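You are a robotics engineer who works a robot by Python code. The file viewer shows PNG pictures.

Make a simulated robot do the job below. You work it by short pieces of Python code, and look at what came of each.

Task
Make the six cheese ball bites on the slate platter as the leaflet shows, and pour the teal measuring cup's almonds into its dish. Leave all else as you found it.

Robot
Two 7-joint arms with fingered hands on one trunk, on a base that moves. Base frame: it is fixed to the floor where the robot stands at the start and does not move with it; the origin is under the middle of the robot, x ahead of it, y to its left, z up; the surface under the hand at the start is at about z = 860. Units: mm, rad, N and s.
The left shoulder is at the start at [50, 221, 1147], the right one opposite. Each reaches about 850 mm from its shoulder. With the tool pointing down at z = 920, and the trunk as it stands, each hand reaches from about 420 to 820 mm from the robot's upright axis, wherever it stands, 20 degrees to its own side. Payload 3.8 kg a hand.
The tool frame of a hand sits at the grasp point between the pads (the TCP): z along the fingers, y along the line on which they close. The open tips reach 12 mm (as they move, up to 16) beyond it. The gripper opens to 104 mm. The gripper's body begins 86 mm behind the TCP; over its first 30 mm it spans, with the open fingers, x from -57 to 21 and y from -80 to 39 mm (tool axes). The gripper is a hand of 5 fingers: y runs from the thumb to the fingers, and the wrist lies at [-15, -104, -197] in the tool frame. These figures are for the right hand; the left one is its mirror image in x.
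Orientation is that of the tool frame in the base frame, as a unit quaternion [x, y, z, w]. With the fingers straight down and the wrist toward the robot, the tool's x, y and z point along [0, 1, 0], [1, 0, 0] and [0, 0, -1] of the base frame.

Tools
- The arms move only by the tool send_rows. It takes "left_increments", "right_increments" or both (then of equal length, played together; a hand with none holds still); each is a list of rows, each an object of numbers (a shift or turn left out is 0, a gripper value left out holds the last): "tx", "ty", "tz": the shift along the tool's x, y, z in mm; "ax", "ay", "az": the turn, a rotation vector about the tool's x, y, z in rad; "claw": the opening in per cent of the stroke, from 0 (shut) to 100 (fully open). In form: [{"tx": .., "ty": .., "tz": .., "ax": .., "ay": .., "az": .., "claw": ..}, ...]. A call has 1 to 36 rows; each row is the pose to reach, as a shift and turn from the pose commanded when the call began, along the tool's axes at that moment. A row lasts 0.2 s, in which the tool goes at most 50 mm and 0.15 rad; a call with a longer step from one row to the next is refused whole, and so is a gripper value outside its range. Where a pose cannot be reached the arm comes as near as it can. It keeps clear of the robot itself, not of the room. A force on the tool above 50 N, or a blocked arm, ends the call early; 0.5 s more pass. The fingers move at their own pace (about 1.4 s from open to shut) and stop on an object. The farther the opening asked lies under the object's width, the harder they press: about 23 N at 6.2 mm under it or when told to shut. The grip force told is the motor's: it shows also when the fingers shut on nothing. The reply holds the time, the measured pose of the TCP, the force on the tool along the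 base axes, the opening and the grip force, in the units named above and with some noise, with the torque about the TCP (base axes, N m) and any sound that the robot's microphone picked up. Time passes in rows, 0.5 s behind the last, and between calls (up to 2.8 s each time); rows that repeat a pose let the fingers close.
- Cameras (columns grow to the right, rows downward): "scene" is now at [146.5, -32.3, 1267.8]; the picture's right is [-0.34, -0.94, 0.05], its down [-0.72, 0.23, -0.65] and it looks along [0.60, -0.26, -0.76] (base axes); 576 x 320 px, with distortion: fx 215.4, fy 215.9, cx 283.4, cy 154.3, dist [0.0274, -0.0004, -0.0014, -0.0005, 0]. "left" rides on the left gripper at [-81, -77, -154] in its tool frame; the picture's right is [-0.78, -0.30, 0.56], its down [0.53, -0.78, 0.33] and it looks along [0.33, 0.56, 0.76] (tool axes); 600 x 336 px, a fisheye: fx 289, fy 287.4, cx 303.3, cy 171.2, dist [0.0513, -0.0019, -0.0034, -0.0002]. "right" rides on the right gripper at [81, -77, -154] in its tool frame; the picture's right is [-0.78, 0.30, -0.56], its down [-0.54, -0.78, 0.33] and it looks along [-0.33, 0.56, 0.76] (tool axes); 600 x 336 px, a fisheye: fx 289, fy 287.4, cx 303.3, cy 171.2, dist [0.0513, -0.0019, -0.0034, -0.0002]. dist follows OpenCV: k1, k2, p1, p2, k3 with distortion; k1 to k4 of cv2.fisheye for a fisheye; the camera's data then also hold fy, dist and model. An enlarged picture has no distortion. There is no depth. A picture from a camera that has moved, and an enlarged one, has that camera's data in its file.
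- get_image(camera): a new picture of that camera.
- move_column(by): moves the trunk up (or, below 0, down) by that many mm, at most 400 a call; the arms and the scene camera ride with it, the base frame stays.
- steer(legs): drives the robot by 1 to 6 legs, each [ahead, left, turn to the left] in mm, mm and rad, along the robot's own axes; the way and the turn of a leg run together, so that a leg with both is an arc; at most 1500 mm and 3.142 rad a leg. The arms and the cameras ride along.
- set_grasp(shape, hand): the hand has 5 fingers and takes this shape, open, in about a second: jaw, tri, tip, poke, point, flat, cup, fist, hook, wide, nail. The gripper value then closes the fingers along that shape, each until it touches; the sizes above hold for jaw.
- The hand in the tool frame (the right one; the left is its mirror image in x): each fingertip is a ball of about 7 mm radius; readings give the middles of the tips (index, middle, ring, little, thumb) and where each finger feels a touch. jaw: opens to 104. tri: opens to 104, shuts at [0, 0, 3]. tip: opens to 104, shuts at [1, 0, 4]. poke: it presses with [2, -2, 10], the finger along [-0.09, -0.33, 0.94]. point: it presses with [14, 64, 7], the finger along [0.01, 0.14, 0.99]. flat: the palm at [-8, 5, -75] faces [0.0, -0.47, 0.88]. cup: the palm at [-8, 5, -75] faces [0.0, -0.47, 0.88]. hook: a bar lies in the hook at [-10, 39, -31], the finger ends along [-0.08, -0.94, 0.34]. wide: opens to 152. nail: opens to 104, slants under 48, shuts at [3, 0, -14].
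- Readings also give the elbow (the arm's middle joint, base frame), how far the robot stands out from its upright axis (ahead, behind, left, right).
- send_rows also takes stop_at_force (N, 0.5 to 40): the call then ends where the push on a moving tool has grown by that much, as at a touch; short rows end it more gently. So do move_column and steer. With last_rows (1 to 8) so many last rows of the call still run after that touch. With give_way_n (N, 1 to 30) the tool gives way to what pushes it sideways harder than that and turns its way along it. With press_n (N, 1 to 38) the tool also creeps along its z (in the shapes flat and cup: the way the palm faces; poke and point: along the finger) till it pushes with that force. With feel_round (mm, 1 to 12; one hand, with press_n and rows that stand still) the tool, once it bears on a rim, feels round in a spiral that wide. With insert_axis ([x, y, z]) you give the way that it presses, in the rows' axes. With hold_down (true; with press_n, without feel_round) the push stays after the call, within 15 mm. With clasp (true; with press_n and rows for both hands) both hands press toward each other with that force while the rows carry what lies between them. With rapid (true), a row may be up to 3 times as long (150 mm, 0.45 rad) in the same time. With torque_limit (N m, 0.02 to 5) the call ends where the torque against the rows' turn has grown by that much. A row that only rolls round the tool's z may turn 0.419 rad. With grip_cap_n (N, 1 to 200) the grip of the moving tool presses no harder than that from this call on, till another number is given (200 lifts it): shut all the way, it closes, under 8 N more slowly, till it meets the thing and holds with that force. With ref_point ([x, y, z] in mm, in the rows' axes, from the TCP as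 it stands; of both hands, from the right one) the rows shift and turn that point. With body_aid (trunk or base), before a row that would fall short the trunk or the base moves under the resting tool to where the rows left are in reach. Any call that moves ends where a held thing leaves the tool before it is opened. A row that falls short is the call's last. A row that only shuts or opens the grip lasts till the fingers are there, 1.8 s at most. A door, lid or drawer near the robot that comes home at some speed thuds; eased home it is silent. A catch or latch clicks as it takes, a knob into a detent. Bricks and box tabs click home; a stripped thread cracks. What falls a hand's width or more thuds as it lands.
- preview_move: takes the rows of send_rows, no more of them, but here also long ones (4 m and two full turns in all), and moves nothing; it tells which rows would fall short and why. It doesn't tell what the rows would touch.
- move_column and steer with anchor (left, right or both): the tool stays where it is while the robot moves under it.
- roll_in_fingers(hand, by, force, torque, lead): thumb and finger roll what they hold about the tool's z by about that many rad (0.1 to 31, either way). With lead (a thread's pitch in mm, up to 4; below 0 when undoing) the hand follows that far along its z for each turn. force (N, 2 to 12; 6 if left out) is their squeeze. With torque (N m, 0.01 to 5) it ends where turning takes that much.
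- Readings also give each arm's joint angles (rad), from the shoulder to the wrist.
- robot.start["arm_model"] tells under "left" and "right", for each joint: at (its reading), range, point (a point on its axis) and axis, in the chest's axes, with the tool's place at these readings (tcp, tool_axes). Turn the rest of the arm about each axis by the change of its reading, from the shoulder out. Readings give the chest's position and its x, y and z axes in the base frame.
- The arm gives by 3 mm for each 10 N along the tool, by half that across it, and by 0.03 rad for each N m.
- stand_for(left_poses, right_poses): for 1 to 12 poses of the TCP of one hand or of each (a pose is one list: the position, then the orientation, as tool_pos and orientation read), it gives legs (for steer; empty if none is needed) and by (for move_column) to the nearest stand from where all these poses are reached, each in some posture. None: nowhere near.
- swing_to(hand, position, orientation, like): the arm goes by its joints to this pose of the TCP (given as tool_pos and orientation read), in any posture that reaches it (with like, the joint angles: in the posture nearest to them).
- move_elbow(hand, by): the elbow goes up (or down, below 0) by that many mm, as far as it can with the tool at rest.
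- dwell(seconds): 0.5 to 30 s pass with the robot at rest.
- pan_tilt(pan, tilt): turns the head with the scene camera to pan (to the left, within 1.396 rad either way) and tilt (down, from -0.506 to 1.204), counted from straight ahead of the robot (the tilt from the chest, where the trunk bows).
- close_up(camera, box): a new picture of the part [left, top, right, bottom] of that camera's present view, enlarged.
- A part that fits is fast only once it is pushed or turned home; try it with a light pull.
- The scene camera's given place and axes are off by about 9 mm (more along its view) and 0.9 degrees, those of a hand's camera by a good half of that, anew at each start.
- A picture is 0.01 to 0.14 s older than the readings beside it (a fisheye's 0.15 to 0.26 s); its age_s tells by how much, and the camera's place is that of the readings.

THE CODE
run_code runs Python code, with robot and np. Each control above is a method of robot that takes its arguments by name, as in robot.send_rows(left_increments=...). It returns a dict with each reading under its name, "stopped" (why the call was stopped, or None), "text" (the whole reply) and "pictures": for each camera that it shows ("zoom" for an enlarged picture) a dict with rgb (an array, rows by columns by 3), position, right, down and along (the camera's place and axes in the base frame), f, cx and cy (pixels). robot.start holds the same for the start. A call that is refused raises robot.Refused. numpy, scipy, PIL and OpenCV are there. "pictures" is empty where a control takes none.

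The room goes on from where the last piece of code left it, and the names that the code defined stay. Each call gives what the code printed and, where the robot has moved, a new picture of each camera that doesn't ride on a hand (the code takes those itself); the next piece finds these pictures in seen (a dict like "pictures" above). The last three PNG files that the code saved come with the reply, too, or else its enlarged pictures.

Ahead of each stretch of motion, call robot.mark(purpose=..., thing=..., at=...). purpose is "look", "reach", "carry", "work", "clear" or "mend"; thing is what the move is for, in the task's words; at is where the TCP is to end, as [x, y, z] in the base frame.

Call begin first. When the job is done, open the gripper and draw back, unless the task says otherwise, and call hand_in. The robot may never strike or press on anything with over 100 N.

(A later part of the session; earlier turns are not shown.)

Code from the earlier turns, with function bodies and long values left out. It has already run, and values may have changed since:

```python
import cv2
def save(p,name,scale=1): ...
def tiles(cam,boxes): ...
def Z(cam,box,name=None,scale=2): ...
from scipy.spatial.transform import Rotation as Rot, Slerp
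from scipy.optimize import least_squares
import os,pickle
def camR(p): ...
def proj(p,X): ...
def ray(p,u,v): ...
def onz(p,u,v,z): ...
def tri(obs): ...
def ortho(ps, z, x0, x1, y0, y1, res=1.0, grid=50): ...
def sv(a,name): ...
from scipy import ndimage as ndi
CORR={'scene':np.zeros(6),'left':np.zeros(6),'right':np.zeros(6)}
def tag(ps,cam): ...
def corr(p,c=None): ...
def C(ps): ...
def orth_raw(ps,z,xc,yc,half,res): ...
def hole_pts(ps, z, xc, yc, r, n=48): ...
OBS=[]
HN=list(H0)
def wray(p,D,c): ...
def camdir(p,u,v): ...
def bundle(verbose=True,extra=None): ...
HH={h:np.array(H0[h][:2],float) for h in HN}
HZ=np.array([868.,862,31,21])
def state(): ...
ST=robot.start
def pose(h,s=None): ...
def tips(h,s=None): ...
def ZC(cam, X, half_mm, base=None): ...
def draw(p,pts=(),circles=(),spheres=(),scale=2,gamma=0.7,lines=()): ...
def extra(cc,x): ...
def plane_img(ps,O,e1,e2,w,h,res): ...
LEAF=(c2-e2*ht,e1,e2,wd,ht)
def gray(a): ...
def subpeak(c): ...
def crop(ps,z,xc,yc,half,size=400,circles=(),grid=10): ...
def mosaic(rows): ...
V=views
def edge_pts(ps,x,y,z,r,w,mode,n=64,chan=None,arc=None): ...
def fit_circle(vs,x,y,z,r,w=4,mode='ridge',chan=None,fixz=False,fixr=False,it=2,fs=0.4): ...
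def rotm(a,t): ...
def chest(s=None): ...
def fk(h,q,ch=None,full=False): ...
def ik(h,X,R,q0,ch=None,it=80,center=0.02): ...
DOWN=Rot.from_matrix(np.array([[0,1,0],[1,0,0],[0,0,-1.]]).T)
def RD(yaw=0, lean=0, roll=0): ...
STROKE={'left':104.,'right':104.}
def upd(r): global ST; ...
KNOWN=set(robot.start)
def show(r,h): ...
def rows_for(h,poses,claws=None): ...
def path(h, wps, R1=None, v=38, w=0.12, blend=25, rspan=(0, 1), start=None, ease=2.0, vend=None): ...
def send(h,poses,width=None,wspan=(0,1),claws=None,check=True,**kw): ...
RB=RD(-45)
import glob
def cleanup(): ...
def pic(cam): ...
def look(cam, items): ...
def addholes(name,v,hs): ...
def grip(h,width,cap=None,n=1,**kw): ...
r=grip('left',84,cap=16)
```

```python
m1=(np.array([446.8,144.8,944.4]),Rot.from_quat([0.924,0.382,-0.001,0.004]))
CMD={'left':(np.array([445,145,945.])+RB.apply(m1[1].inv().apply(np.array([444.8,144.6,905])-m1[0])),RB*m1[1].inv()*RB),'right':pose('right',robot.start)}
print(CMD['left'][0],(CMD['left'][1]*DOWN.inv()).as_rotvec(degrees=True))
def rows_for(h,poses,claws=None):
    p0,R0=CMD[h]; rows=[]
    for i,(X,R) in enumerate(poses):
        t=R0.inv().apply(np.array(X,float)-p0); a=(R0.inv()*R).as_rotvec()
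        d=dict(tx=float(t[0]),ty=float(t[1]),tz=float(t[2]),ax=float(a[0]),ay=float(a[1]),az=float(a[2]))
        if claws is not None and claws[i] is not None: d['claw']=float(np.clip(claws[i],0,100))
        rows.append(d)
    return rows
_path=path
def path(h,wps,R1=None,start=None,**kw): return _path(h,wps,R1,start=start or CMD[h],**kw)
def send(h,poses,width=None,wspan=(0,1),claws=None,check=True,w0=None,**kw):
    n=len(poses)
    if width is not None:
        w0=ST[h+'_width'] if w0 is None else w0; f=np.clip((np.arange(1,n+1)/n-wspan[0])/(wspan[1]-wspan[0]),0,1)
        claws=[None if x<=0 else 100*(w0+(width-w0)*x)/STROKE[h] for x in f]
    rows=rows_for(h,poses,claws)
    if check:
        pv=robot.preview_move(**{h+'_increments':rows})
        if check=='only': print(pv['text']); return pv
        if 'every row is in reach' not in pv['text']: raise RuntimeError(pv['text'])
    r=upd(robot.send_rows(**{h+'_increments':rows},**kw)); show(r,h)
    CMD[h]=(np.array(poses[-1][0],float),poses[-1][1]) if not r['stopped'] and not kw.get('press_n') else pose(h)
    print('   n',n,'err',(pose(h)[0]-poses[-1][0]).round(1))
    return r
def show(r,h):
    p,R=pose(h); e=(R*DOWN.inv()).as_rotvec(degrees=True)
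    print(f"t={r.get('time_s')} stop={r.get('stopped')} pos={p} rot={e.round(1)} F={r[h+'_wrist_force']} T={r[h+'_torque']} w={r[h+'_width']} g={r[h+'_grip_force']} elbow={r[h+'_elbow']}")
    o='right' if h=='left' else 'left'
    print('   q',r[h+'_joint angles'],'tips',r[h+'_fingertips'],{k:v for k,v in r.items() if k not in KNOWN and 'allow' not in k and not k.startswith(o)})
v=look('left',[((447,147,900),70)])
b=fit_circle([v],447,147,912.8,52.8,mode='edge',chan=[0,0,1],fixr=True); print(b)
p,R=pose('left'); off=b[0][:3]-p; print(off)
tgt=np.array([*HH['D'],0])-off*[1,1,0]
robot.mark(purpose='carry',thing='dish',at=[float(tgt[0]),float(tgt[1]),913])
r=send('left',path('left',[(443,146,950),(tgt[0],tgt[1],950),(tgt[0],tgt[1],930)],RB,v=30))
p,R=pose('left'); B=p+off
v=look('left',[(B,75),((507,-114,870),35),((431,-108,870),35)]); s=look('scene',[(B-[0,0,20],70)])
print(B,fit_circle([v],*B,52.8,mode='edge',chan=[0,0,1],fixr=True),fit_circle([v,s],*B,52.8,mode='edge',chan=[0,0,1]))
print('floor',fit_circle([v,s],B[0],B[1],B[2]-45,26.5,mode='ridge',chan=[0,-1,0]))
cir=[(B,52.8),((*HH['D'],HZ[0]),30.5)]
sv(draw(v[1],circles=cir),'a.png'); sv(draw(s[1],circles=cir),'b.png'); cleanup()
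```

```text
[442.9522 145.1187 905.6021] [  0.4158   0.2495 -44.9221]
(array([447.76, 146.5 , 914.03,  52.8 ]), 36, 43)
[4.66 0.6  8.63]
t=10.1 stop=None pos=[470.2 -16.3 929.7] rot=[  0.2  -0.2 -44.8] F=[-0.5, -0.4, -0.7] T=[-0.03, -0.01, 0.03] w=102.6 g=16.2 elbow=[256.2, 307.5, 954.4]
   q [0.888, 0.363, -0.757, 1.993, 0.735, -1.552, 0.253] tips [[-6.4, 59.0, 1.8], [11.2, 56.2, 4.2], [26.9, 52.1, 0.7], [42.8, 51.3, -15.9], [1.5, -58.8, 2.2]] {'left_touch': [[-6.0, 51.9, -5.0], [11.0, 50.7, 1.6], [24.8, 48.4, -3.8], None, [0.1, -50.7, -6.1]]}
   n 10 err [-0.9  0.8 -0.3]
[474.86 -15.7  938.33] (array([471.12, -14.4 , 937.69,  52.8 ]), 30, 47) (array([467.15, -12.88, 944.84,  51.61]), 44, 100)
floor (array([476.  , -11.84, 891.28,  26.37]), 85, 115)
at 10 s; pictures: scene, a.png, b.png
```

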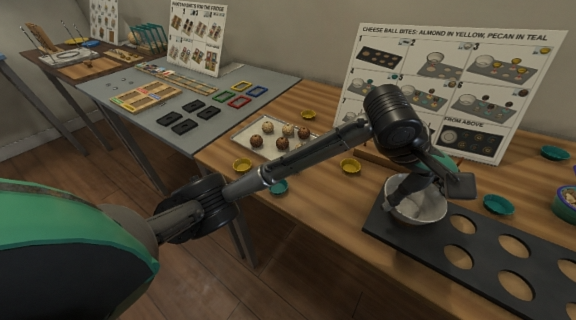

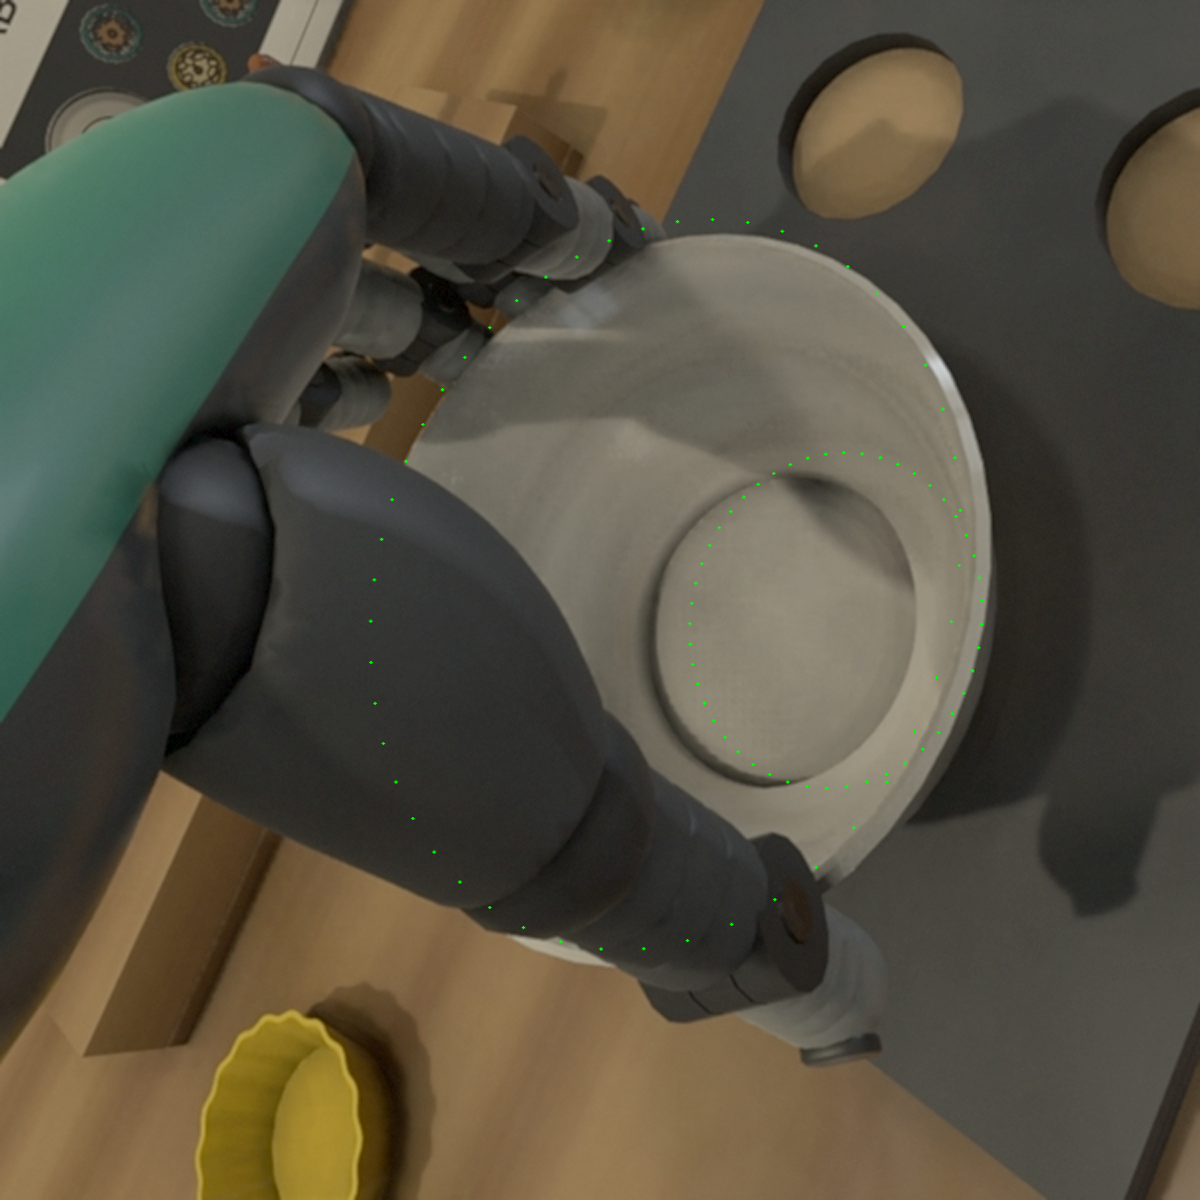

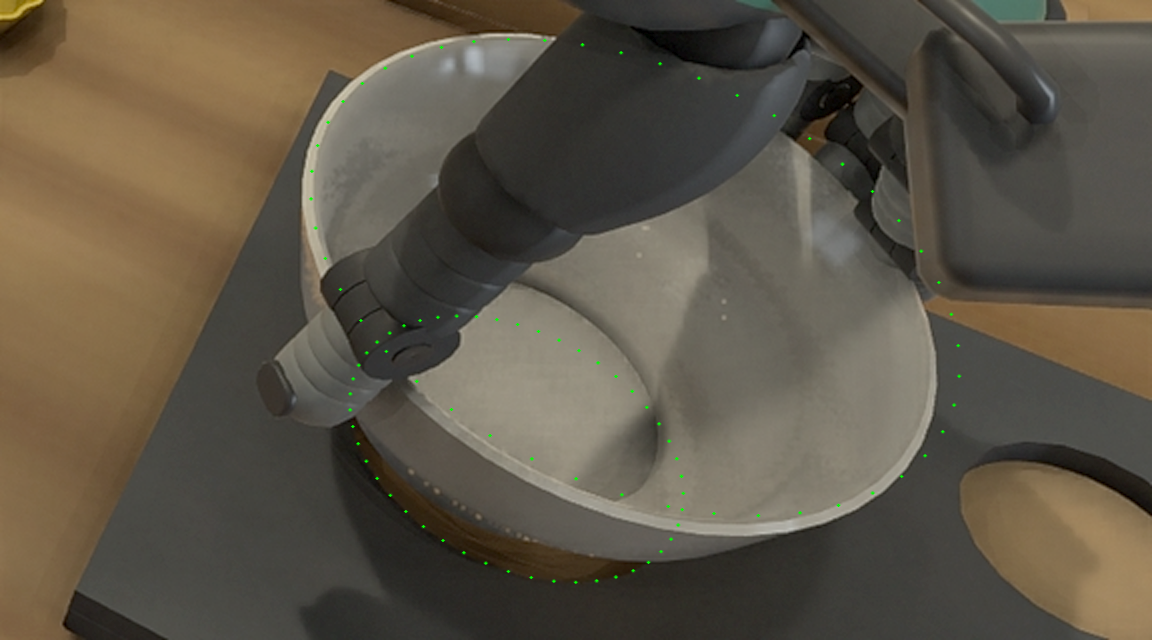

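```python
def best_pic(qs,X):
    bs=-1;bq=None
    for q in qs:
        u,v=proj(q,X)[0]; H,W=q['rgb'].shape[:2]; m=min(u,W-1-u,v,H-1-v)
        sc=m*0.2+q['f'] if m>8 else -1
        if sc>bs: bs=sc;bq=q
    return bq
def _f(q):
    if 'flt' not in q: q['flt']=ndi.gaussian_filter(q['rgb'].astype(np.float32),(0.8,0.8,0))
    return q['flt']
def axes_of(t):
    return Rot.from_rotvec([t[0],t[1],0]).as_matrix()
def ring_edges(qs,c,M,r,w,mode,chan,n=72):
    out=[]; s=np.arange(-w-1,w+1.001,0.08)
    for a in np.linspace(0,2*np.pi,n,endpoint=False):
        d=M@np.array([np.cos(a),np.sin(a),0]); q=best_pic(qs,c+r*d)
        if q is None: continue
        X=c+np.outer(r+s,d); uv=proj(q,X); f=_f(q)
        v=np.stack([ndi.map_coordinates(f[...,k],[uv[:,1],uv[:,0]],order=1,mode='nearest') for k in range(3)],1)
        if mode=='ridge': g=-ndi.gaussian_filter1d(v@np.array(chan,float),0.5/0.08,order=2,mode='nearest')*100
        else:
            dv=ndi.gaussian_filter1d(v,3,order=1,axis=0,mode='nearest'); g=np.linalg.norm(dv,axis=1) if chan is None else -dv@np.array(chan,float)
        t=np.argmax(g[12:-12])+12
        if t<=13 or t>=len(s)-14 or g[t]<0.15: continue
        W=X[t]-q['position']; out.append(np.concatenate([q['position'],W/np.linalg.norm(W)]))
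    return np.array(out).reshape(-1,6)
def fit_pose(vs,c0,rings,t0=(0,0),ws=(5,3,2,1.5),pz=0.05,pt=1.):
    # c0: the bottom centre; rings: (height, radius, mode, chan)
    x=np.array([*c0,*t0],float); Q=[C(v) for v in vs]
    for w in ws:
        M=axes_of(x[3:]); E=[np.vstack([ring_edges(qs,x[:3]+M[:,2]*h,M,r,w,mode,chan) for qs in Q]) for h,r,mode,chan in rings]
        def res(x):
            M=axes_of(x[3:]); n=M[:,2]; e=[]
            for (h,r,_,_),Ei in zip(rings,E):
                c=x[:3]+n*h; o=Ei[:,:3]; W=Ei[:,3:]; t=((c-o)@n)/(W@n); e.append(np.linalg.norm(o+W*t[:,None]-c,axis=1)-r)
            return e
        def rr(x):
            e=np.concatenate(res(x)); return np.concatenate([np.sign(e)*np.sqrt(np.log1p((e/(0.25*w+0.1))**2)),[(x[2]-c0[2])*pz],(x[3:]-t0)*pt])
        x=least_squares(rr,x).x
    return x,[(int((np.abs(e)<0.6).sum()),len(e)) for e in res(x)]
def ringpts(x,rings):
    M=axes_of(x[3:]); a=np.linspace(0,2*np.pi,48,endpoint=False)
    return np.vstack([x[:3]+M[:,2]*h+r*np.stack([np.cos(a),np.sin(a),0*a],1)@M.T for h,r,*_ in rings])
def dots(im,p,X,scale=2,col=(255,0,0)):
    uv=(proj(corr(p),X)+0.5)*scale-0.5
    for a in uv:
        if abs(a).max()<5000: cv2.circle(im,tuple(np.round(a*8).astype(int)),10,col,-1,cv2.LINE_AA,3)
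    return im
print(fit_circle([V[k] for k in('P0','P1','L1','P2')],447,147,868,26.5,mode='ridge',chan=[0,-1,0],w=2.5))
BOWL=[(51.5,52.8,'edge',[0,0,1]),(6.8,26.5,'ridge',[0,-1,0])]
print('on table',fit_pose([V[k] for k in('P0','P1','L1','P2')],(447,147,861.3),BOWL))
xb,inl=fit_pose([v,s],(477,-12,885),BOWL,t0=(0.05,-0.1)); print(xb,inl,np.degrees(xb[3:]))
sv(dots(draw(v[1]),v[1],ringpts(xb,BOWL)),'a.png'); sv(dots(draw(s[1]),s[1],ringpts(xb,BOWL)),'b.png')
```

```text
(array([448.28, 146.84, 865.45,  26.42]), 170, 232)
on table (array([446.6492, 146.5015, 861.1777,  -0.0021,   0.0031]), [(264, 281), (184, 253)])
[475.7682 -11.2951 885.156    0.0589  -0.0477] [(68, 106), (73, 128)] [ 3.3754 -2.7316]
at 10 s; pictures: a.png, b.png
```

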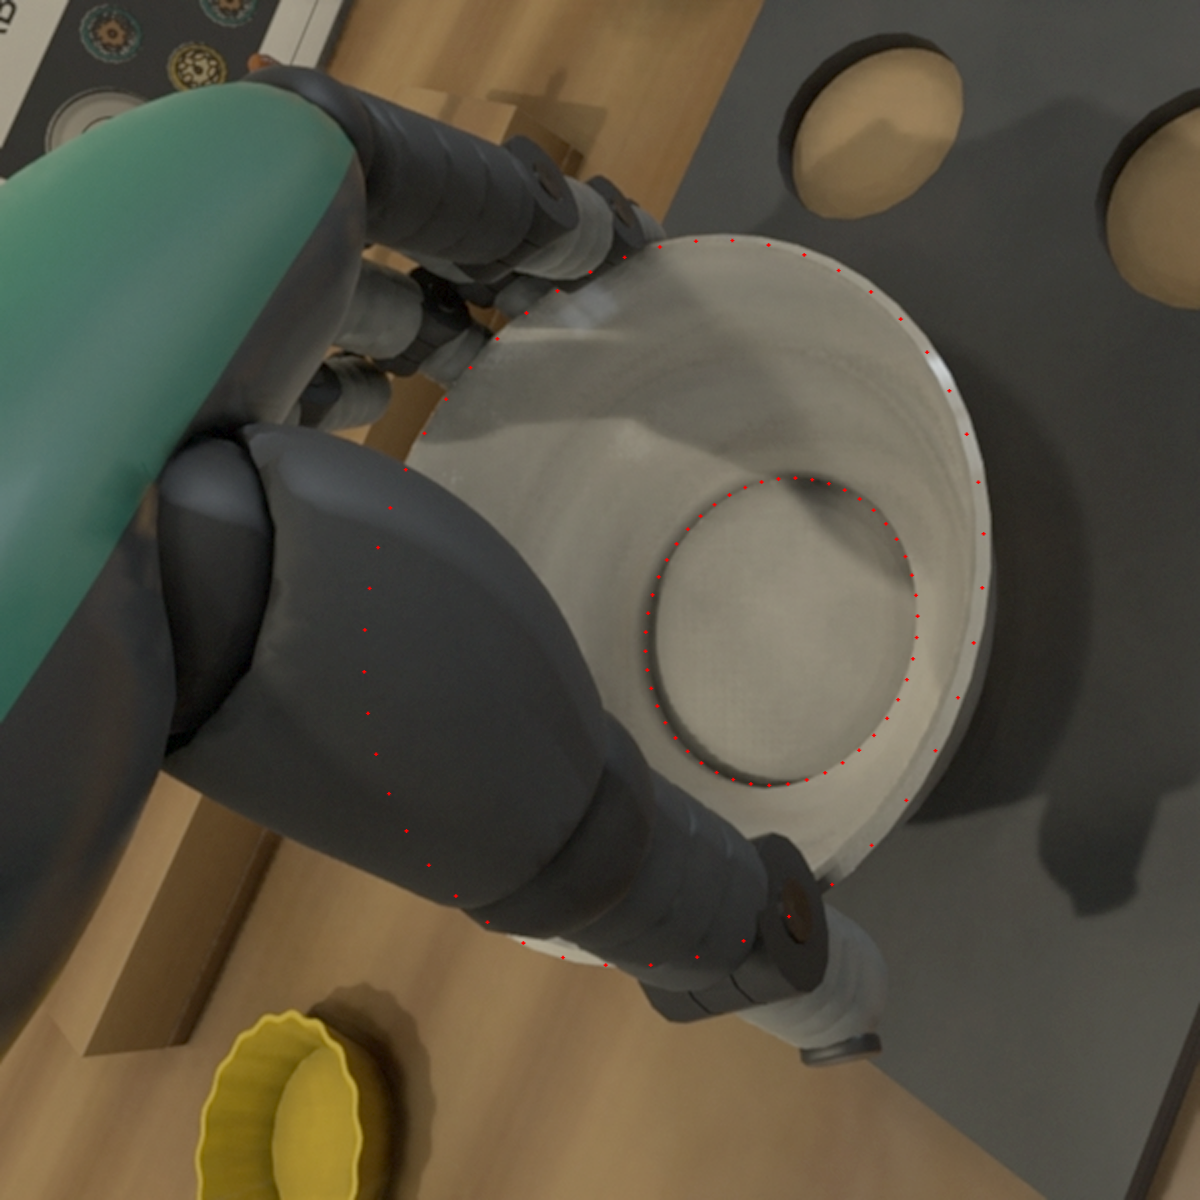

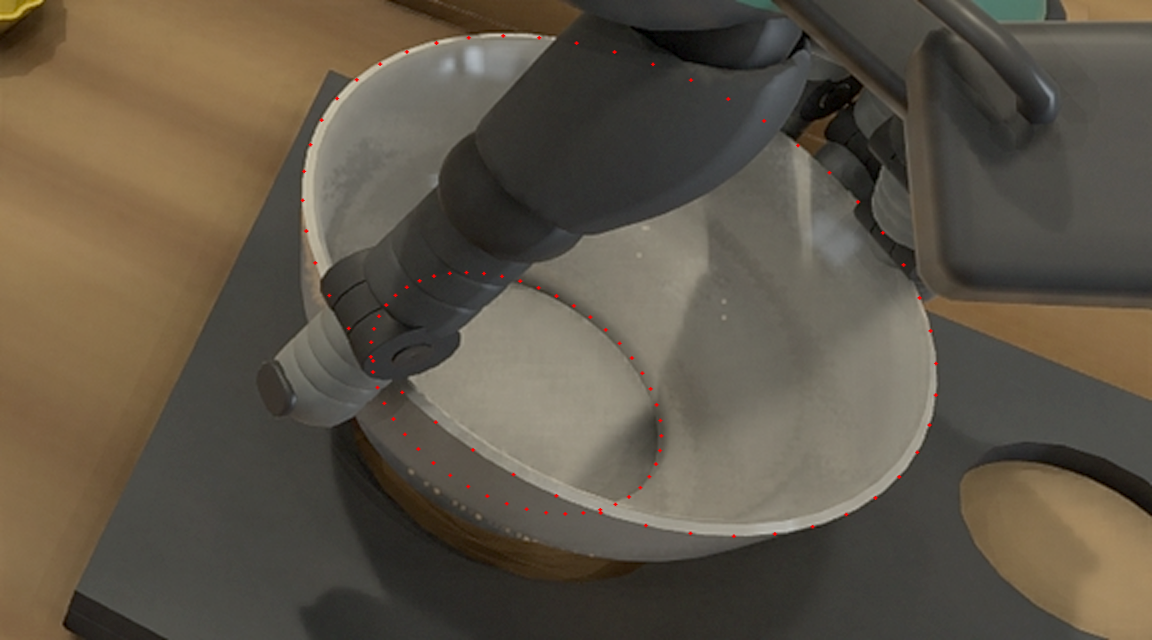

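```python
V['P3']=look('scene',[((420,380,870),35),((557,126,870),35),((548,262,885),35),((545,325,885),35),((520,400,885),35),((590,410,885),35),((610,345,885),35),((620,295,885),35),((727,331,870),35)])
def align(h,x,des,level=1.):
    # TCP pose that brings the held thing's reference point (x[:3], tilt x[3:]) to des, upright
    p,R=pose(h); dR=Rot.from_rotvec([-x[3]*level,-x[4]*level,0]); pn=np.array(des,float)+dR.apply(p-x[:3])
    return CMD[h][0]+(pn-p),dR*CMD[h][1]
X1,R1=align('left',xb,[*HH['D'],879.5]); X2,_=align('left',xb,[*HH['D'],866.5])
pp=path('left',[X1],R1,v=8,w=0.04)+path('left',[X2],R1,start=(X1,R1),v=4,ease=1)
r=send('left',pp,stop_at_force=4)
p,R=pose('left')
v=look('left',[((*HH['D'],915),75)]); s=look('scene',[((*HH['D'],900),70)])
xb,inl=fit_pose([v,s],(*HH['D'],869.3),BOWL); print(xb,inl,np.degrees(xb[3:]))
sv(dots(draw(s[1]),s[1],ringpts(xb,BOWL)),'b.png'); cleanup()
```

```text
t=12.7 stop=stopped in row 9 (left hand): the force on the tool changed by as much as was asked; the commanded pose now lies on the row's line, as far along as the tool got pos=[473.4 -18.9 913.7] rot=[ -4.1   1.2 -44.9] F=[-0.2, -0.6, -1.1] T=[-0.01, 0.04, -0.02] w=97.2 g=15.7 elbow=[247.9, 310.4, 950.0]
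   q [0.846, 0.365, -0.731, 1.951, 0.777, -1.494, 0.232] tips [[-5.7, 59.6, 3.1], [10.4, 54.9, 4.1], [27.5, 52.5, -0.2], [42.8, 51.3, -15.9], [-0.4, -58.6, 2.3]] {'left_touch': [[-5.9, 51.5, -3.4], [10.4, 50.3, 2.0], [25.4, 47.0, -3.9], None, [-1.5, -51.0, -5.8]], 'stopped in row 9 (left hand)': "the force on the tool changed by as much as was asked; the commanded pose now lies on the row's line, as far along as the tool got"}
   n 9 err [0.1 0.7 1.9]
[476.6222 -15.9308 870.0752   0.0225  -0.0142] [(73, 104), (67, 132)] [ 1.29   -0.8126]
at 13 s; pictures: scene, b.png
```

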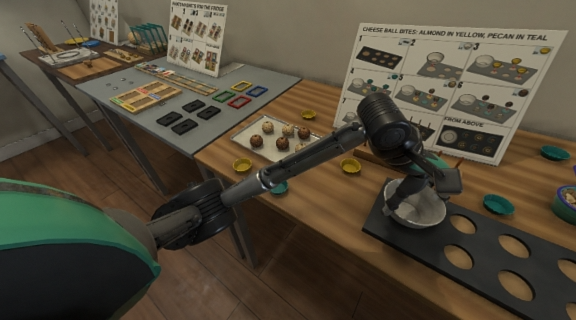

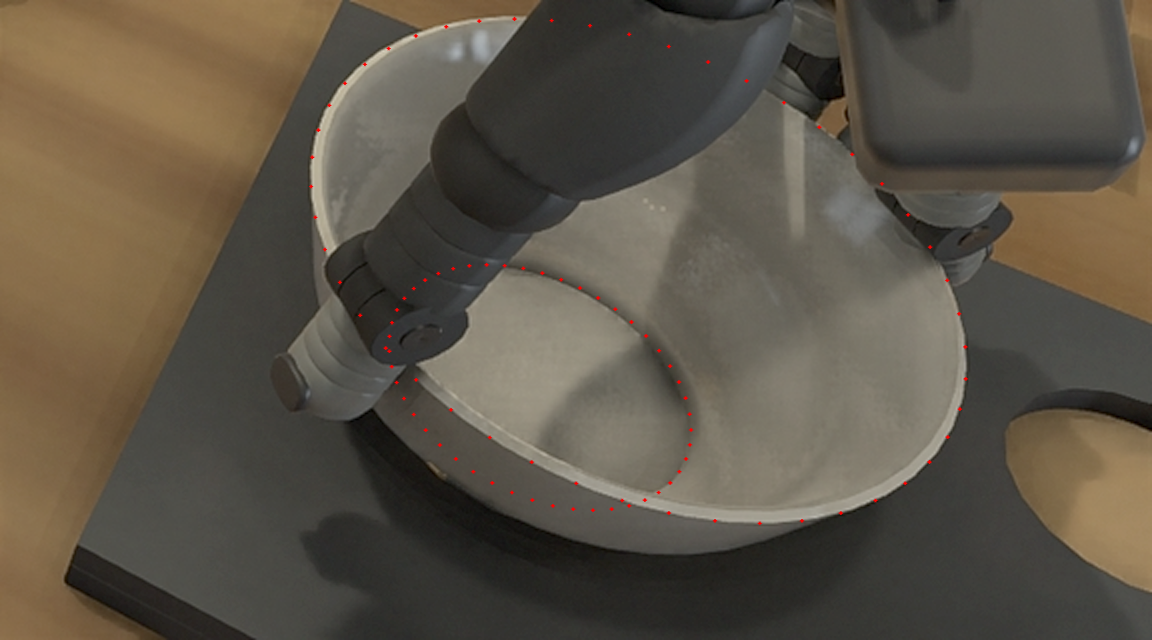

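```python
CMD['left']=(np.array([X2[0],X2[1],pose('left')[0][2]]),R1)
def send(h,poses,width=None,wspan=(0,1),claws=None,check=True,w0=None,**kw):
    n=len(poses)
    if width is not None:
        w0=ST[h+'_width'] if w0 is None else w0; f=np.clip((np.arange(1,n+1)/n-wspan[0])/(wspan[1]-wspan[0]),0,1)
        claws=[None if x<=0 else 100*(w0+(width-w0)*x)/STROKE[h] for x in f]
    rows=rows_for(h,poses,claws)
    if check:
        pv=robot.preview_move(**{h+'_increments':rows})
        if check=='only': print(pv['text']); return pv
        if 'every row is in reach' not in pv['text']: raise RuntimeError(pv['text'])
    r=upd(robot.send_rows(**{h+'_increments':rows},**kw)); show(r,h)
    if r['stopped'] and "lies on the row's line" in r['stopped']:
        k=int(r['stopped'].split('row ')[1].split()[0])-1; A=CMD[h][0] if k==0 else poses[k-1][0]; B=poses[k][0]; d=B-A
        t=(pose(h)[0]-A)@d/max(d@d,1e-9); CMD[h]=(A+t*d,poses[k][1])
    elif r['stopped'] or kw.get('press_n'): CMD[h]=pose(h)
    else: CMD[h]=(np.array(poses[-1][0],float),poses[-1][1])
    print('   n',n,'err',(pose(h)[0]-poses[-1][0]).round(1))
    return r
def show(r,h):
    p,R=pose(h); e=(R*DOWN.inv()).as_rotvec(degrees=True)
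    print(f"t={r.get('time_s')} stop={r.get('stopped')} pos={p} rot={e.round(1)} F={r[h+'_wrist_force']} T={r[h+'_torque']} w={r[h+'_width']} g={r[h+'_grip_force']} elbow={r[h+'_elbow']}")
    o='right' if h=='left' else 'left'
    print('   q',r[h+'_joint angles'],'tips',r[h+'_fingertips'],{k:v for k,v in r.items() if k not in KNOWN and 'allow' not in k and not k.startswith(o) and not k.startswith('stopped')})
robot.mark(purpose='clear',thing='dish',at=[473,-19,965])
r=grip('left',124)
c=CMD['left'][0]
robot.mark(purpose='reach',thing='yellow cup',at=[557,125,876])
r=send('left',path('left',[c+[0,0,58],(520,70,972)],RD(-55),rspan=(0.3,1)))
r=upd(robot.set_grasp(shape='tri',hand='left')); show(r,'left'); STROKE['left']=104.
v=look('left',[((*HH['D'],915),75),(pose('left')[0],80)]); s=look('scene',[((*HH['D'],900),70),(pose('left')[0]+[0,0,30],80)])
xb,inl=fit_pose([v,s],(*HH['D'],869.3),BOWL); print(xb,inl,np.degrees(xb[3:]))
sv(draw(v[0],spheres=[(x,7) for x in tips('left')]),'a.png');sv(draw(s[2],spheres=[(x,7) for x in tips('left')]),'b.png'); cleanup()
```

```text
t=14.2 stop=None pos=[473.6 -19.3 915.4] rot=[ -4.1   1.2 -44.9] F=[-0.3, 0.4, 0.1] T=[0.03, -0.03, -0.02] w=124.1 g=0.0 elbow=[245.4, 307.9, 950.9]
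   q [0.845, 0.367, -0.73, 1.951, 0.778, -1.491, 0.229] tips [[-5.8, 68.0, -2.1], [11.2, 68.7, -1.3], [26.6, 69.1, -6.1], [43.0, 64.4, -24.6], [0.5, -70.0, -4.2]] {'left_mean force': [-0.27, -0.39, -0.11]}
t=15.9 stop=None pos=[519.4  71.9 971.2] rot=[  0.1  -0.3 -55. ] F=[-0.4, 0.2, -1.0] T=[-0.01, -0.02, 0.04] w=124.1 g=0.0 elbow=[261.7, 347.3, 987.2]
   q [0.967, 0.487, -0.555, 1.838, 1.058, -1.571, -0.133] tips [[-5.8, 68.0, -2.1], [11.2, 68.7, -1.3], [26.6, 69.1, -6.1], [43.2, 67.3, -25.7], [0.5, -70.0, -4.2]] {}
   n 6 err [-0.6  1.9 -0.8]
t=16.8 stop=None pos=[519.5  71.6 971.3] rot=[  0.1  -0.3 -54.9] F=[0.2, 0.9, 0.6] T=[0.0, -0.01, 0.0] w=95.7 g=0.0 elbow=[262.4, 345.7, 986.4]
   q [0.969, 0.485, -0.555, 1.838, 1.056, -1.571, -0.131] tips [[-8.9, 57.4, 2.9], [9.0, 59.4, 4.8], [25.3, -6.9, -50.1], [36.7, -8.3, -57.0], [0.5, -58.5, 1.4]] {}
[478.2046 -15.7023 869.0956   0.0189  -0.0306] [(110, 144), (89, 133)] [ 1.0801 -1.7513]
at 17 s; pictures: scene, a.png, b.png
```

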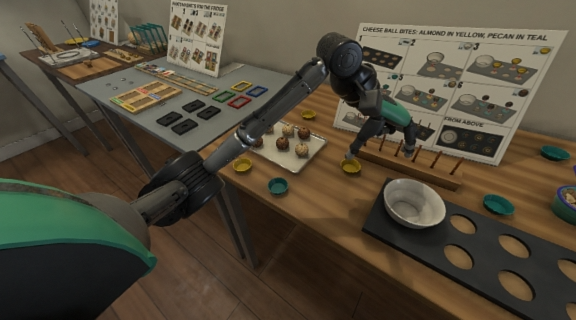

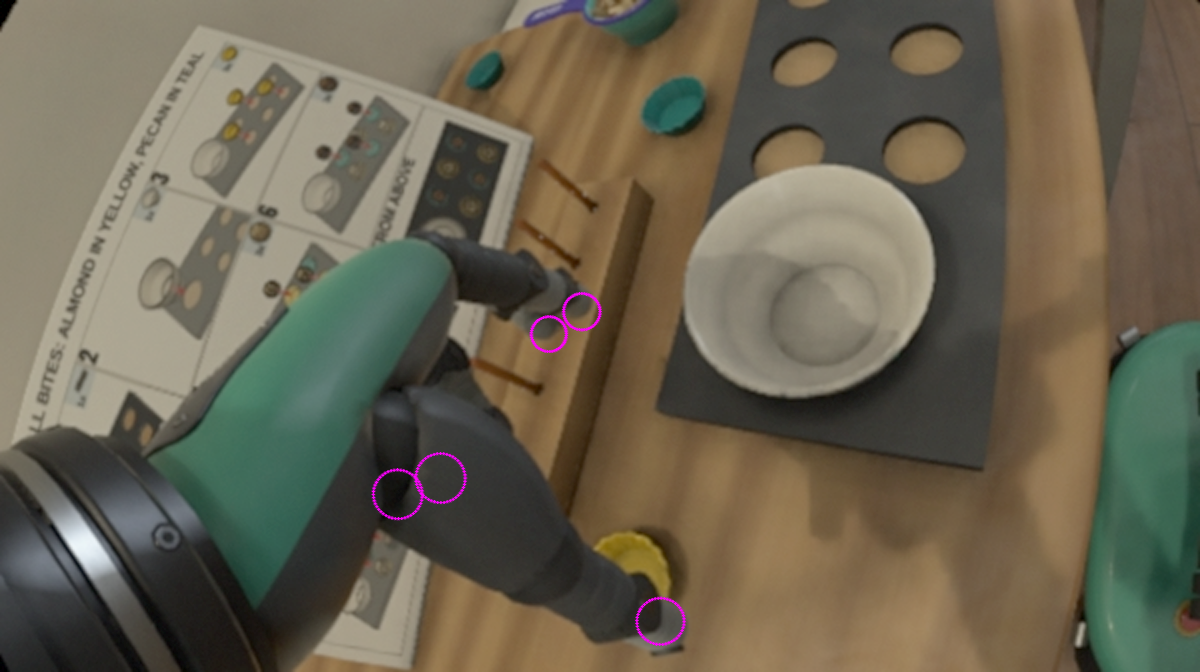

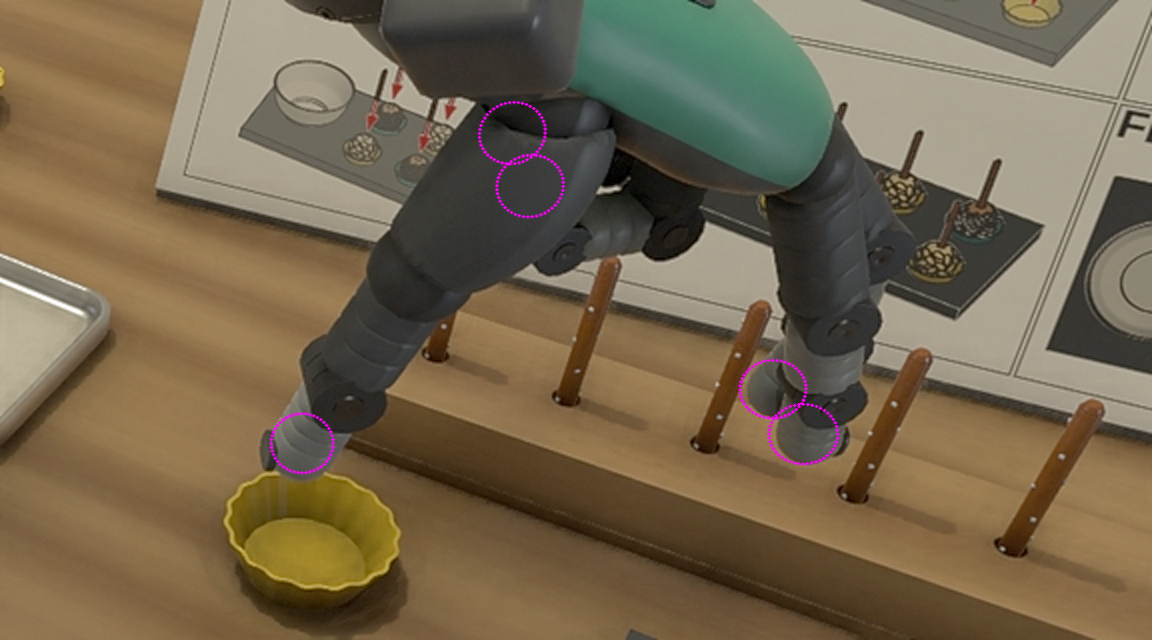

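```python
v=look('left',[((*HH['D'],915),75),((*HH['F1'],870),35),((*HH['B1'],870),35),((*HH['F2'],870),35),((*HH['B2'],870),35),((557,125,870),35),((630,0,910),50),((630,-70,910),50),((642,-292,890),70)])
V['L2']=v
xb,inl=fit_pose([v,s],(*HH['D'],869.3),BOWL[:1],ws=(3,2,1.5)); print(xb,inl,np.degrees(xb[3:]), xb[:3]+axes_of(xb[3:])[:,2]*51.5)
for vv in (v,s): print(fit_circle([vv],*HH['D'],920.8,52.8,mode='edge',chan=[0,0,1],fixr=True))
x0=np.array([*HH['D'],869.3,0,0])
cir=[((*HH[k],HZ[0]),21.5) for k in HN[1:]]
sv(dots(draw(v[1],circles=cir),v[1],ringpts(x0,BOWL)),'a.png'); sv(dots(draw(s[1],circles=cir),s[1],ringpts(x0,BOWL)),'b.png'); cleanup()
```

```text
[477.9748 -15.8648 869.3977   0.0146  -0.03  ] [(123, 144)] [ 0.8338 -1.7216] [476.4276 -16.6141 920.869 ]
(array([476.79, -15.7 , 922.35,  52.8 ]), 50, 64)
(array([472.71, -15.58, 924.87,  52.8 ]), 36, 64)
at 17 s; pictures: a.png, b.png
```

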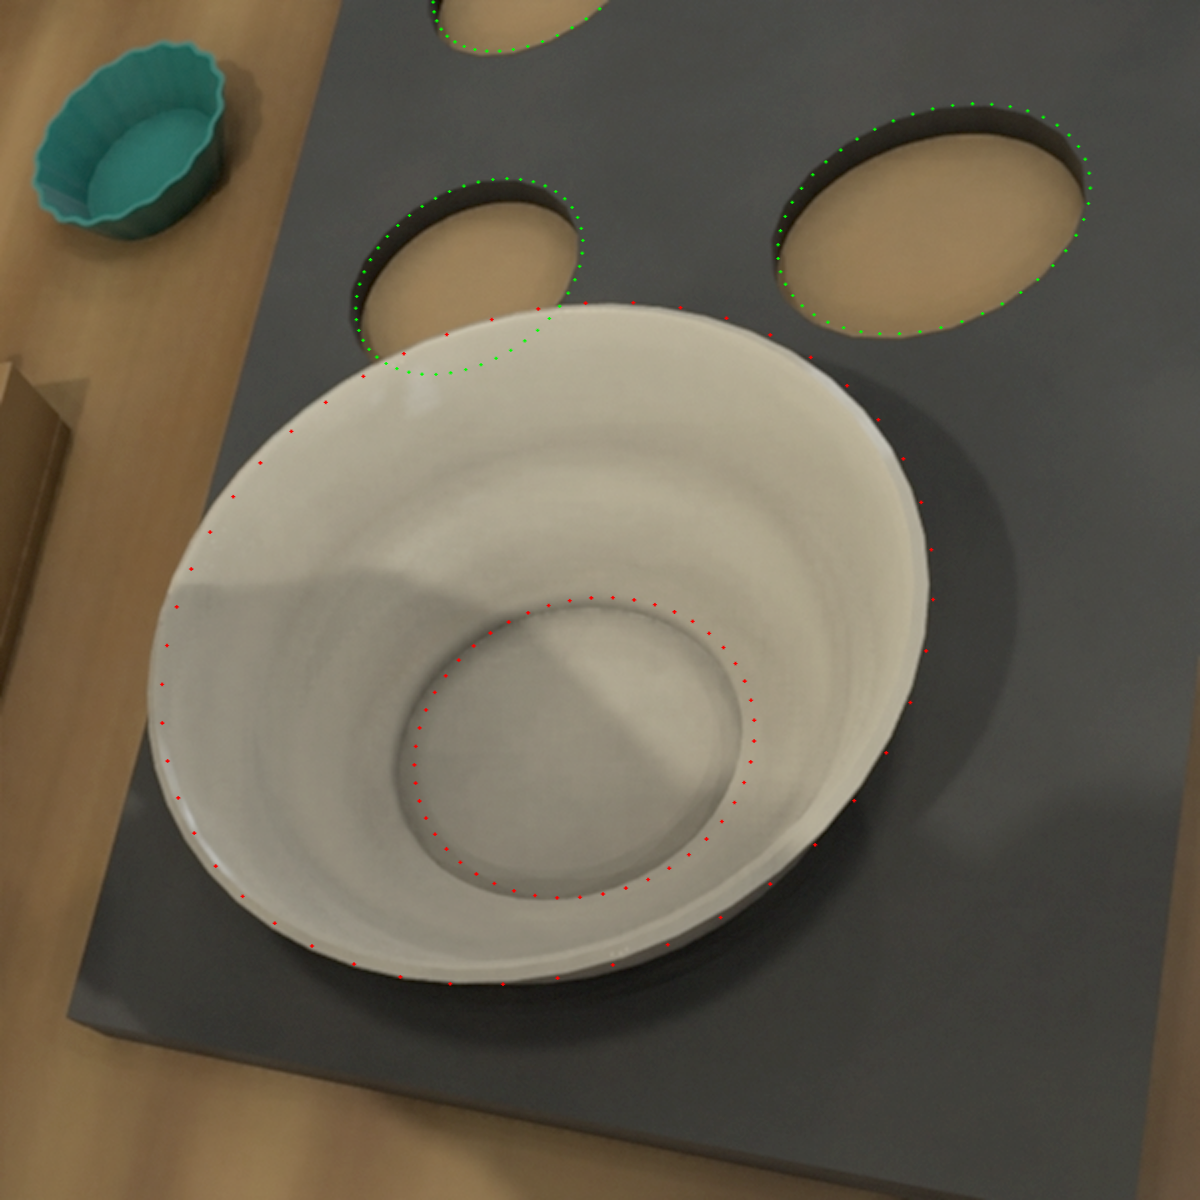

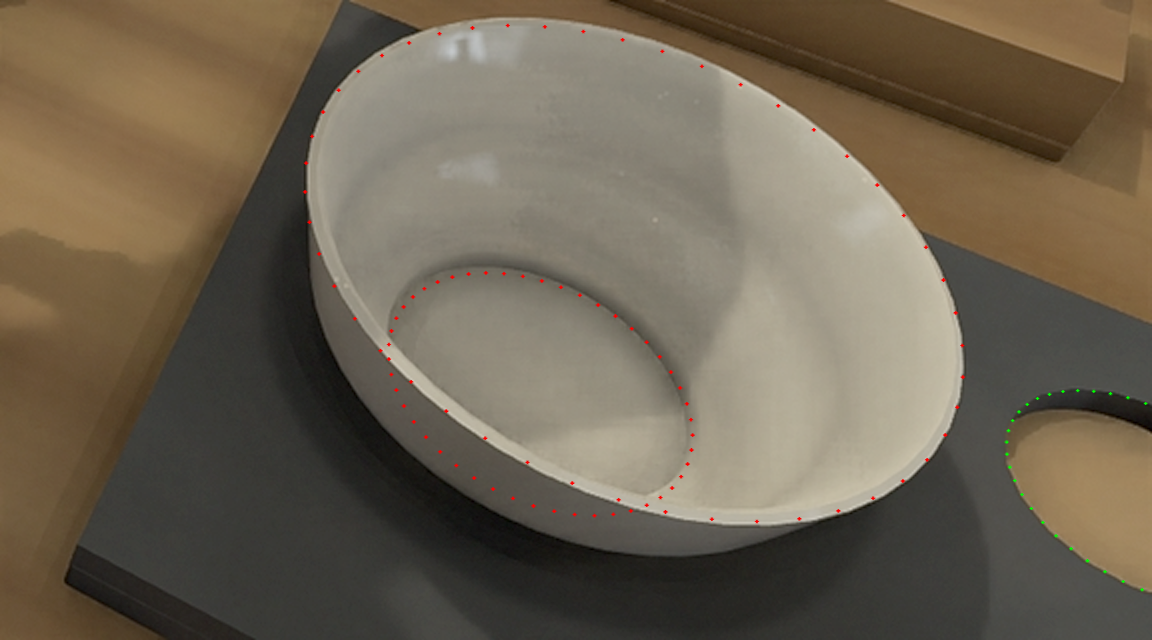

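```python
X=LEAF[0]+LEAF[1]*210+LEAF[2]*78
z1=ZC('scene',X,28); z2=ZC('left',X,32)
X=LEAF[0]+LEAF[1]*225+LEAF[2]*245
z3=ZC('left',X,70); z4=ZC('scene',LEAF[0]+LEAF[1]*263+LEAF[2]*41,14)
sv(np.hstack([draw(z2,scale=1),draw(z3,scale=1)]),'a.png'); sv(np.vstack([draw(z1,scale=2),draw(z4,scale=2)]),'b.png')
addholes('L2',V['L2'],['F1','F2','B2'])
bundle(extra=extra,verbose=False); print(CORR,HH,HZ)
xb,inl=fit_pose([v,s],(*HH['D'],869.3),BOWL[:1],ws=(3,2,1.5)); print(xb,inl,np.degrees(xb[3:]), xb[:3]+axes_of(xb[3:])[:,2]*51.5)
print('on table',fit_pose([V[k] for k in('P0','P1','L1','P2')],(447,147,861.3),BOWL[:1]))
cleanup()
```

```text
{'scene': array([-3.9001, -2.194 , -1.8861, -0.0031,  0.0178, -0.019 ]), 'left': array([ 0.9396, -0.4094, -3.351 , -0.0003,  0.0046, -0.0115]), 'right': array([ 1.409 ,  0.267 ,  0.3862, -0.0047,  0.0031, -0.0008])} {'D': array([476.3461, -16.8234]), 'B1': array([ 506.4769, -114.2374]), 'B2': array([ 500.5376, -187.7291]), 'B3': array([ 494.525 , -261.3498]), 'F1': array([ 431.0169, -108.1253]), 'F2': array([ 425.0107, -181.6417]), 'F3': array([ 418.9365, -255.2852])} [875.3435 868.8019  30.5184  21.5587]
[478.0674 -15.8929 869.6247   0.016   -0.0299] [(140, 144)] [ 0.9189 -1.7124] [476.5284 -16.7187 921.0951]
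on table (array([446.7918, 146.4592, 861.5495,   0.0005,   0.0016]), [(273, 280)])
at 17 s; pictures: a.png, b.png
```

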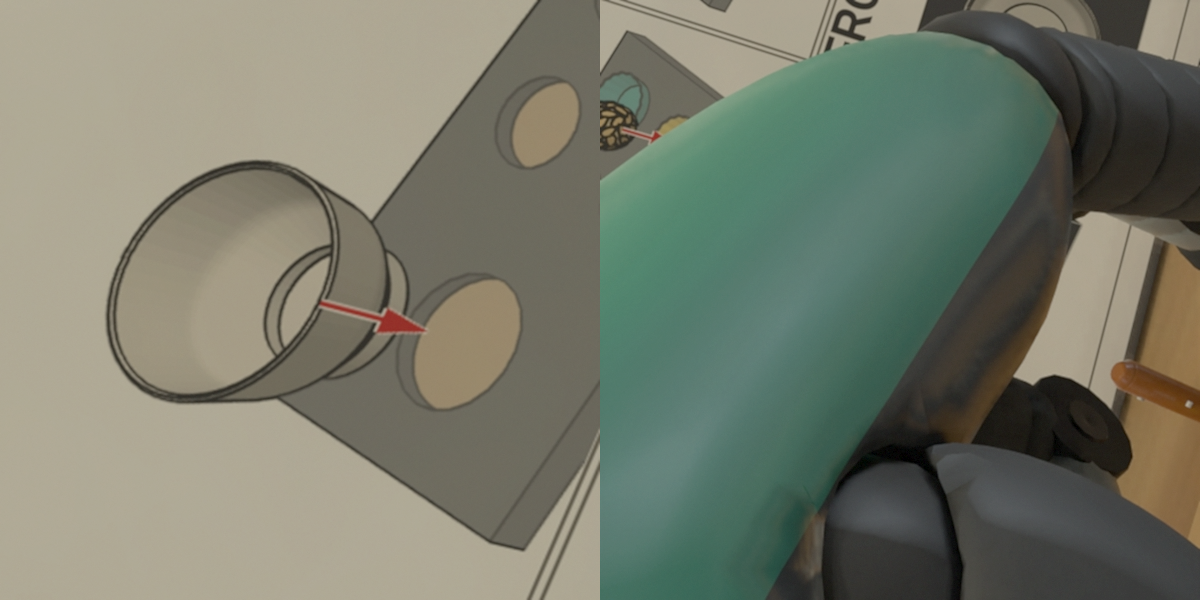

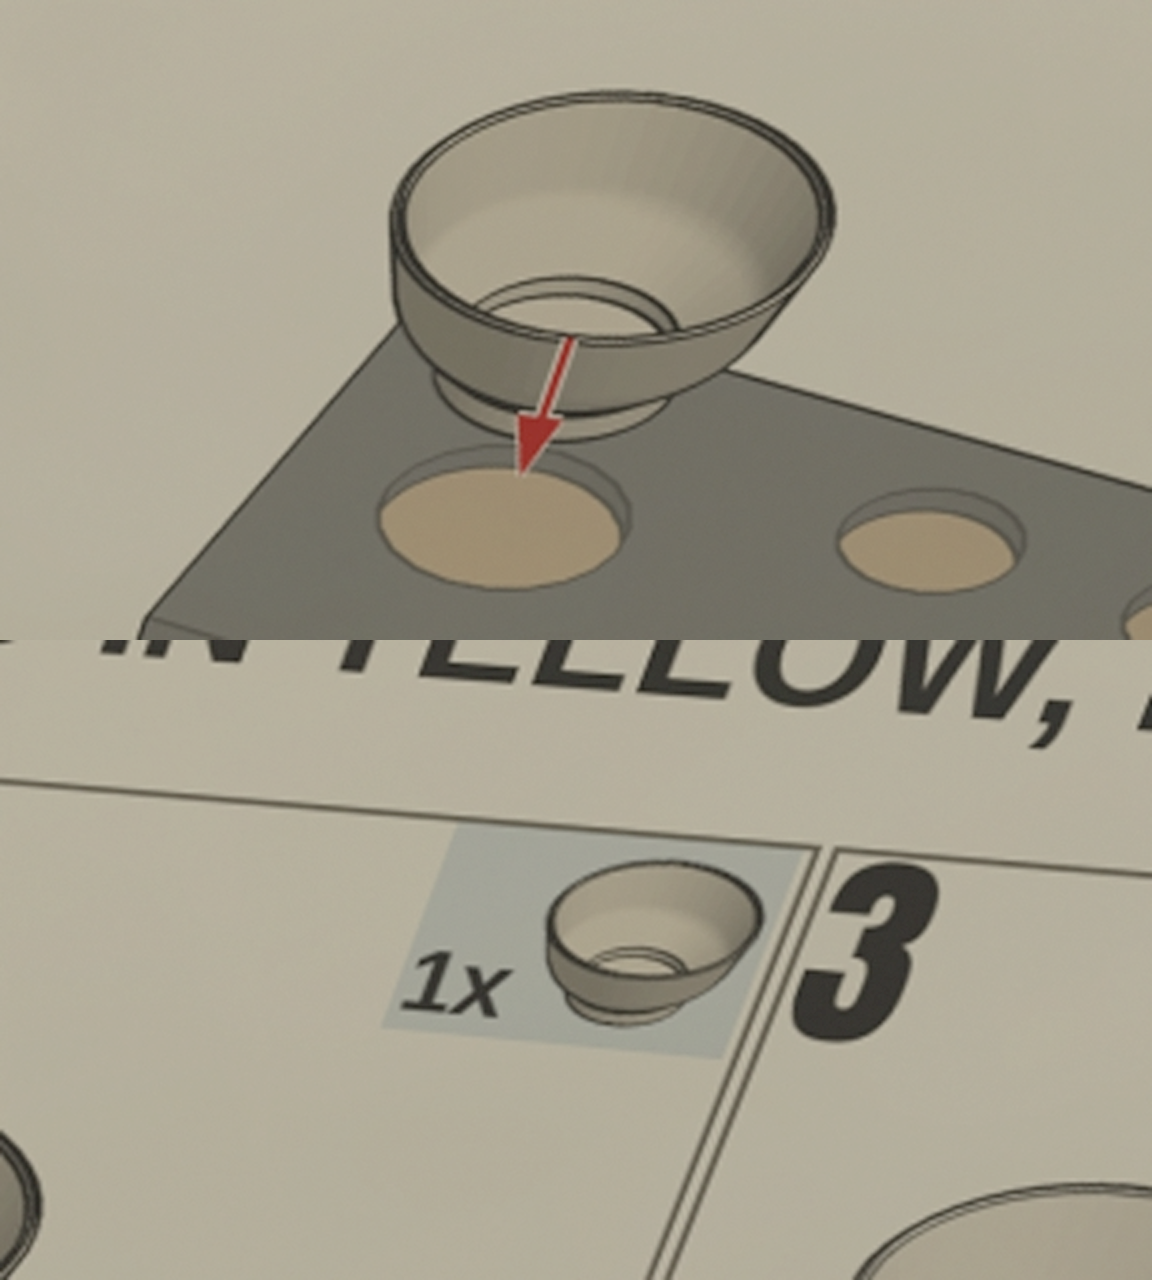

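```python
robot.mark(purpose='work',thing='dish',at=[476.5,-16.7,930])
RP=RD(-30,lean=0)
r=send('left',path('left',[(476.5,-16.7,962),(476.5,-16.7,942)],RP,rspan=(0,0.8)),width=93,w0=104)
print(tips('left').round(1), np.linalg.norm(tips('left')[:,:2]-[476.5,-16.7],axis=1).round(1))
```

```text
t=18.9 stop=None pos=[475.6 -15.4 943.2] rot=[  0.   -0.2 -30. ] F=[-0.1, -0.4, 0.4] T=[0.0, 0.01, 0.02] w=94.7 g=0.0 elbow=[263.7, 294.3, 958.5]
   q [0.92, 0.326, -0.791, 2.014, 0.578, -1.653, 0.513] tips [[-8.5, 53.3, 4.0], [8.8, 54.6, 4.4], [24.6, -7.3, -55.0], [37.3, -8.1, -61.5], [0.2, -54.5, 2.9]] {}
   n 7 err [-0.9  1.3  1.2]
[[ 517.5  -49.4  939.3]
 [ 527.3  -35.1  939. ]
 [ 481.4    9.6  998.2]
 [ 487.1   21.  1004.7]
 [ 428.5   12.   940.2]] [52.5 54.  26.8 39.2 55.9]
at 19 s; pictures: scene
```

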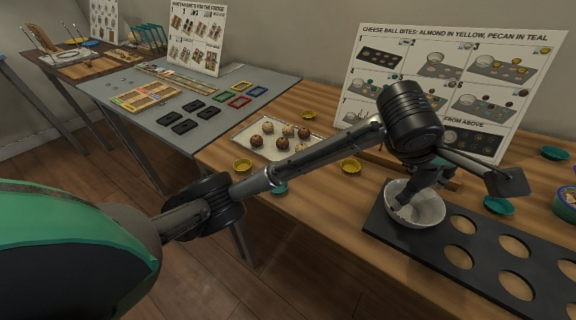

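```python
pp=path('left',[(477.3,-17.5,926)],RP,v=3.5,ease=1)
r=send('left',pp,claws=[100*87.5/104]*len(pp),stop_at_force=8)
s=look('scene',[((*HH['D'],900),70)]); v=look('left',[((*HH['D'],915),75)])
xb,inl=fit_pose([v,s],(*HH['D'],869.3),BOWL[:1],ws=(3,2,1.5)); print(xb,inl,np.degrees(xb[3:]), xb[:3]+axes_of(xb[3:])[:,2]*51.5)
sv(dots(draw(s[1]),s[1],ringpts(xb,BOWL)),'b.png'); cleanup()
```

```text
t=20.7 stop=None pos=[475.8 -15.6 928. ] rot=[ -0.1  -0.2 -30.2] F=[-3.2, 2.4, 2.7] T=[0.07, 0.07, 0.06] w=87.0 g=0.1 elbow=[257.8, 296.9, 954.5]
   q [0.892, 0.337, -0.805, 2.011, 0.559, -1.618, 0.51] tips [[-9.4, 44.5, 5.6], [9.7, 42.2, 3.9], [25.1, -7.2, -58.9], [35.7, -7.8, -65.7], [-1.1, -50.5, 3.8]] {'left_touch': [None, None, None, None, [-0.2, -44.5, -0.5]]}
   n 6 err [-1.5  1.9  2. ]
[472.7894 -17.0832 875.1382  -0.0028   0.0364] [(51, 80)] [-0.1605  2.0866] [474.6646 -16.939  926.6039]
at 21 s; pictures: scene, b.png
```

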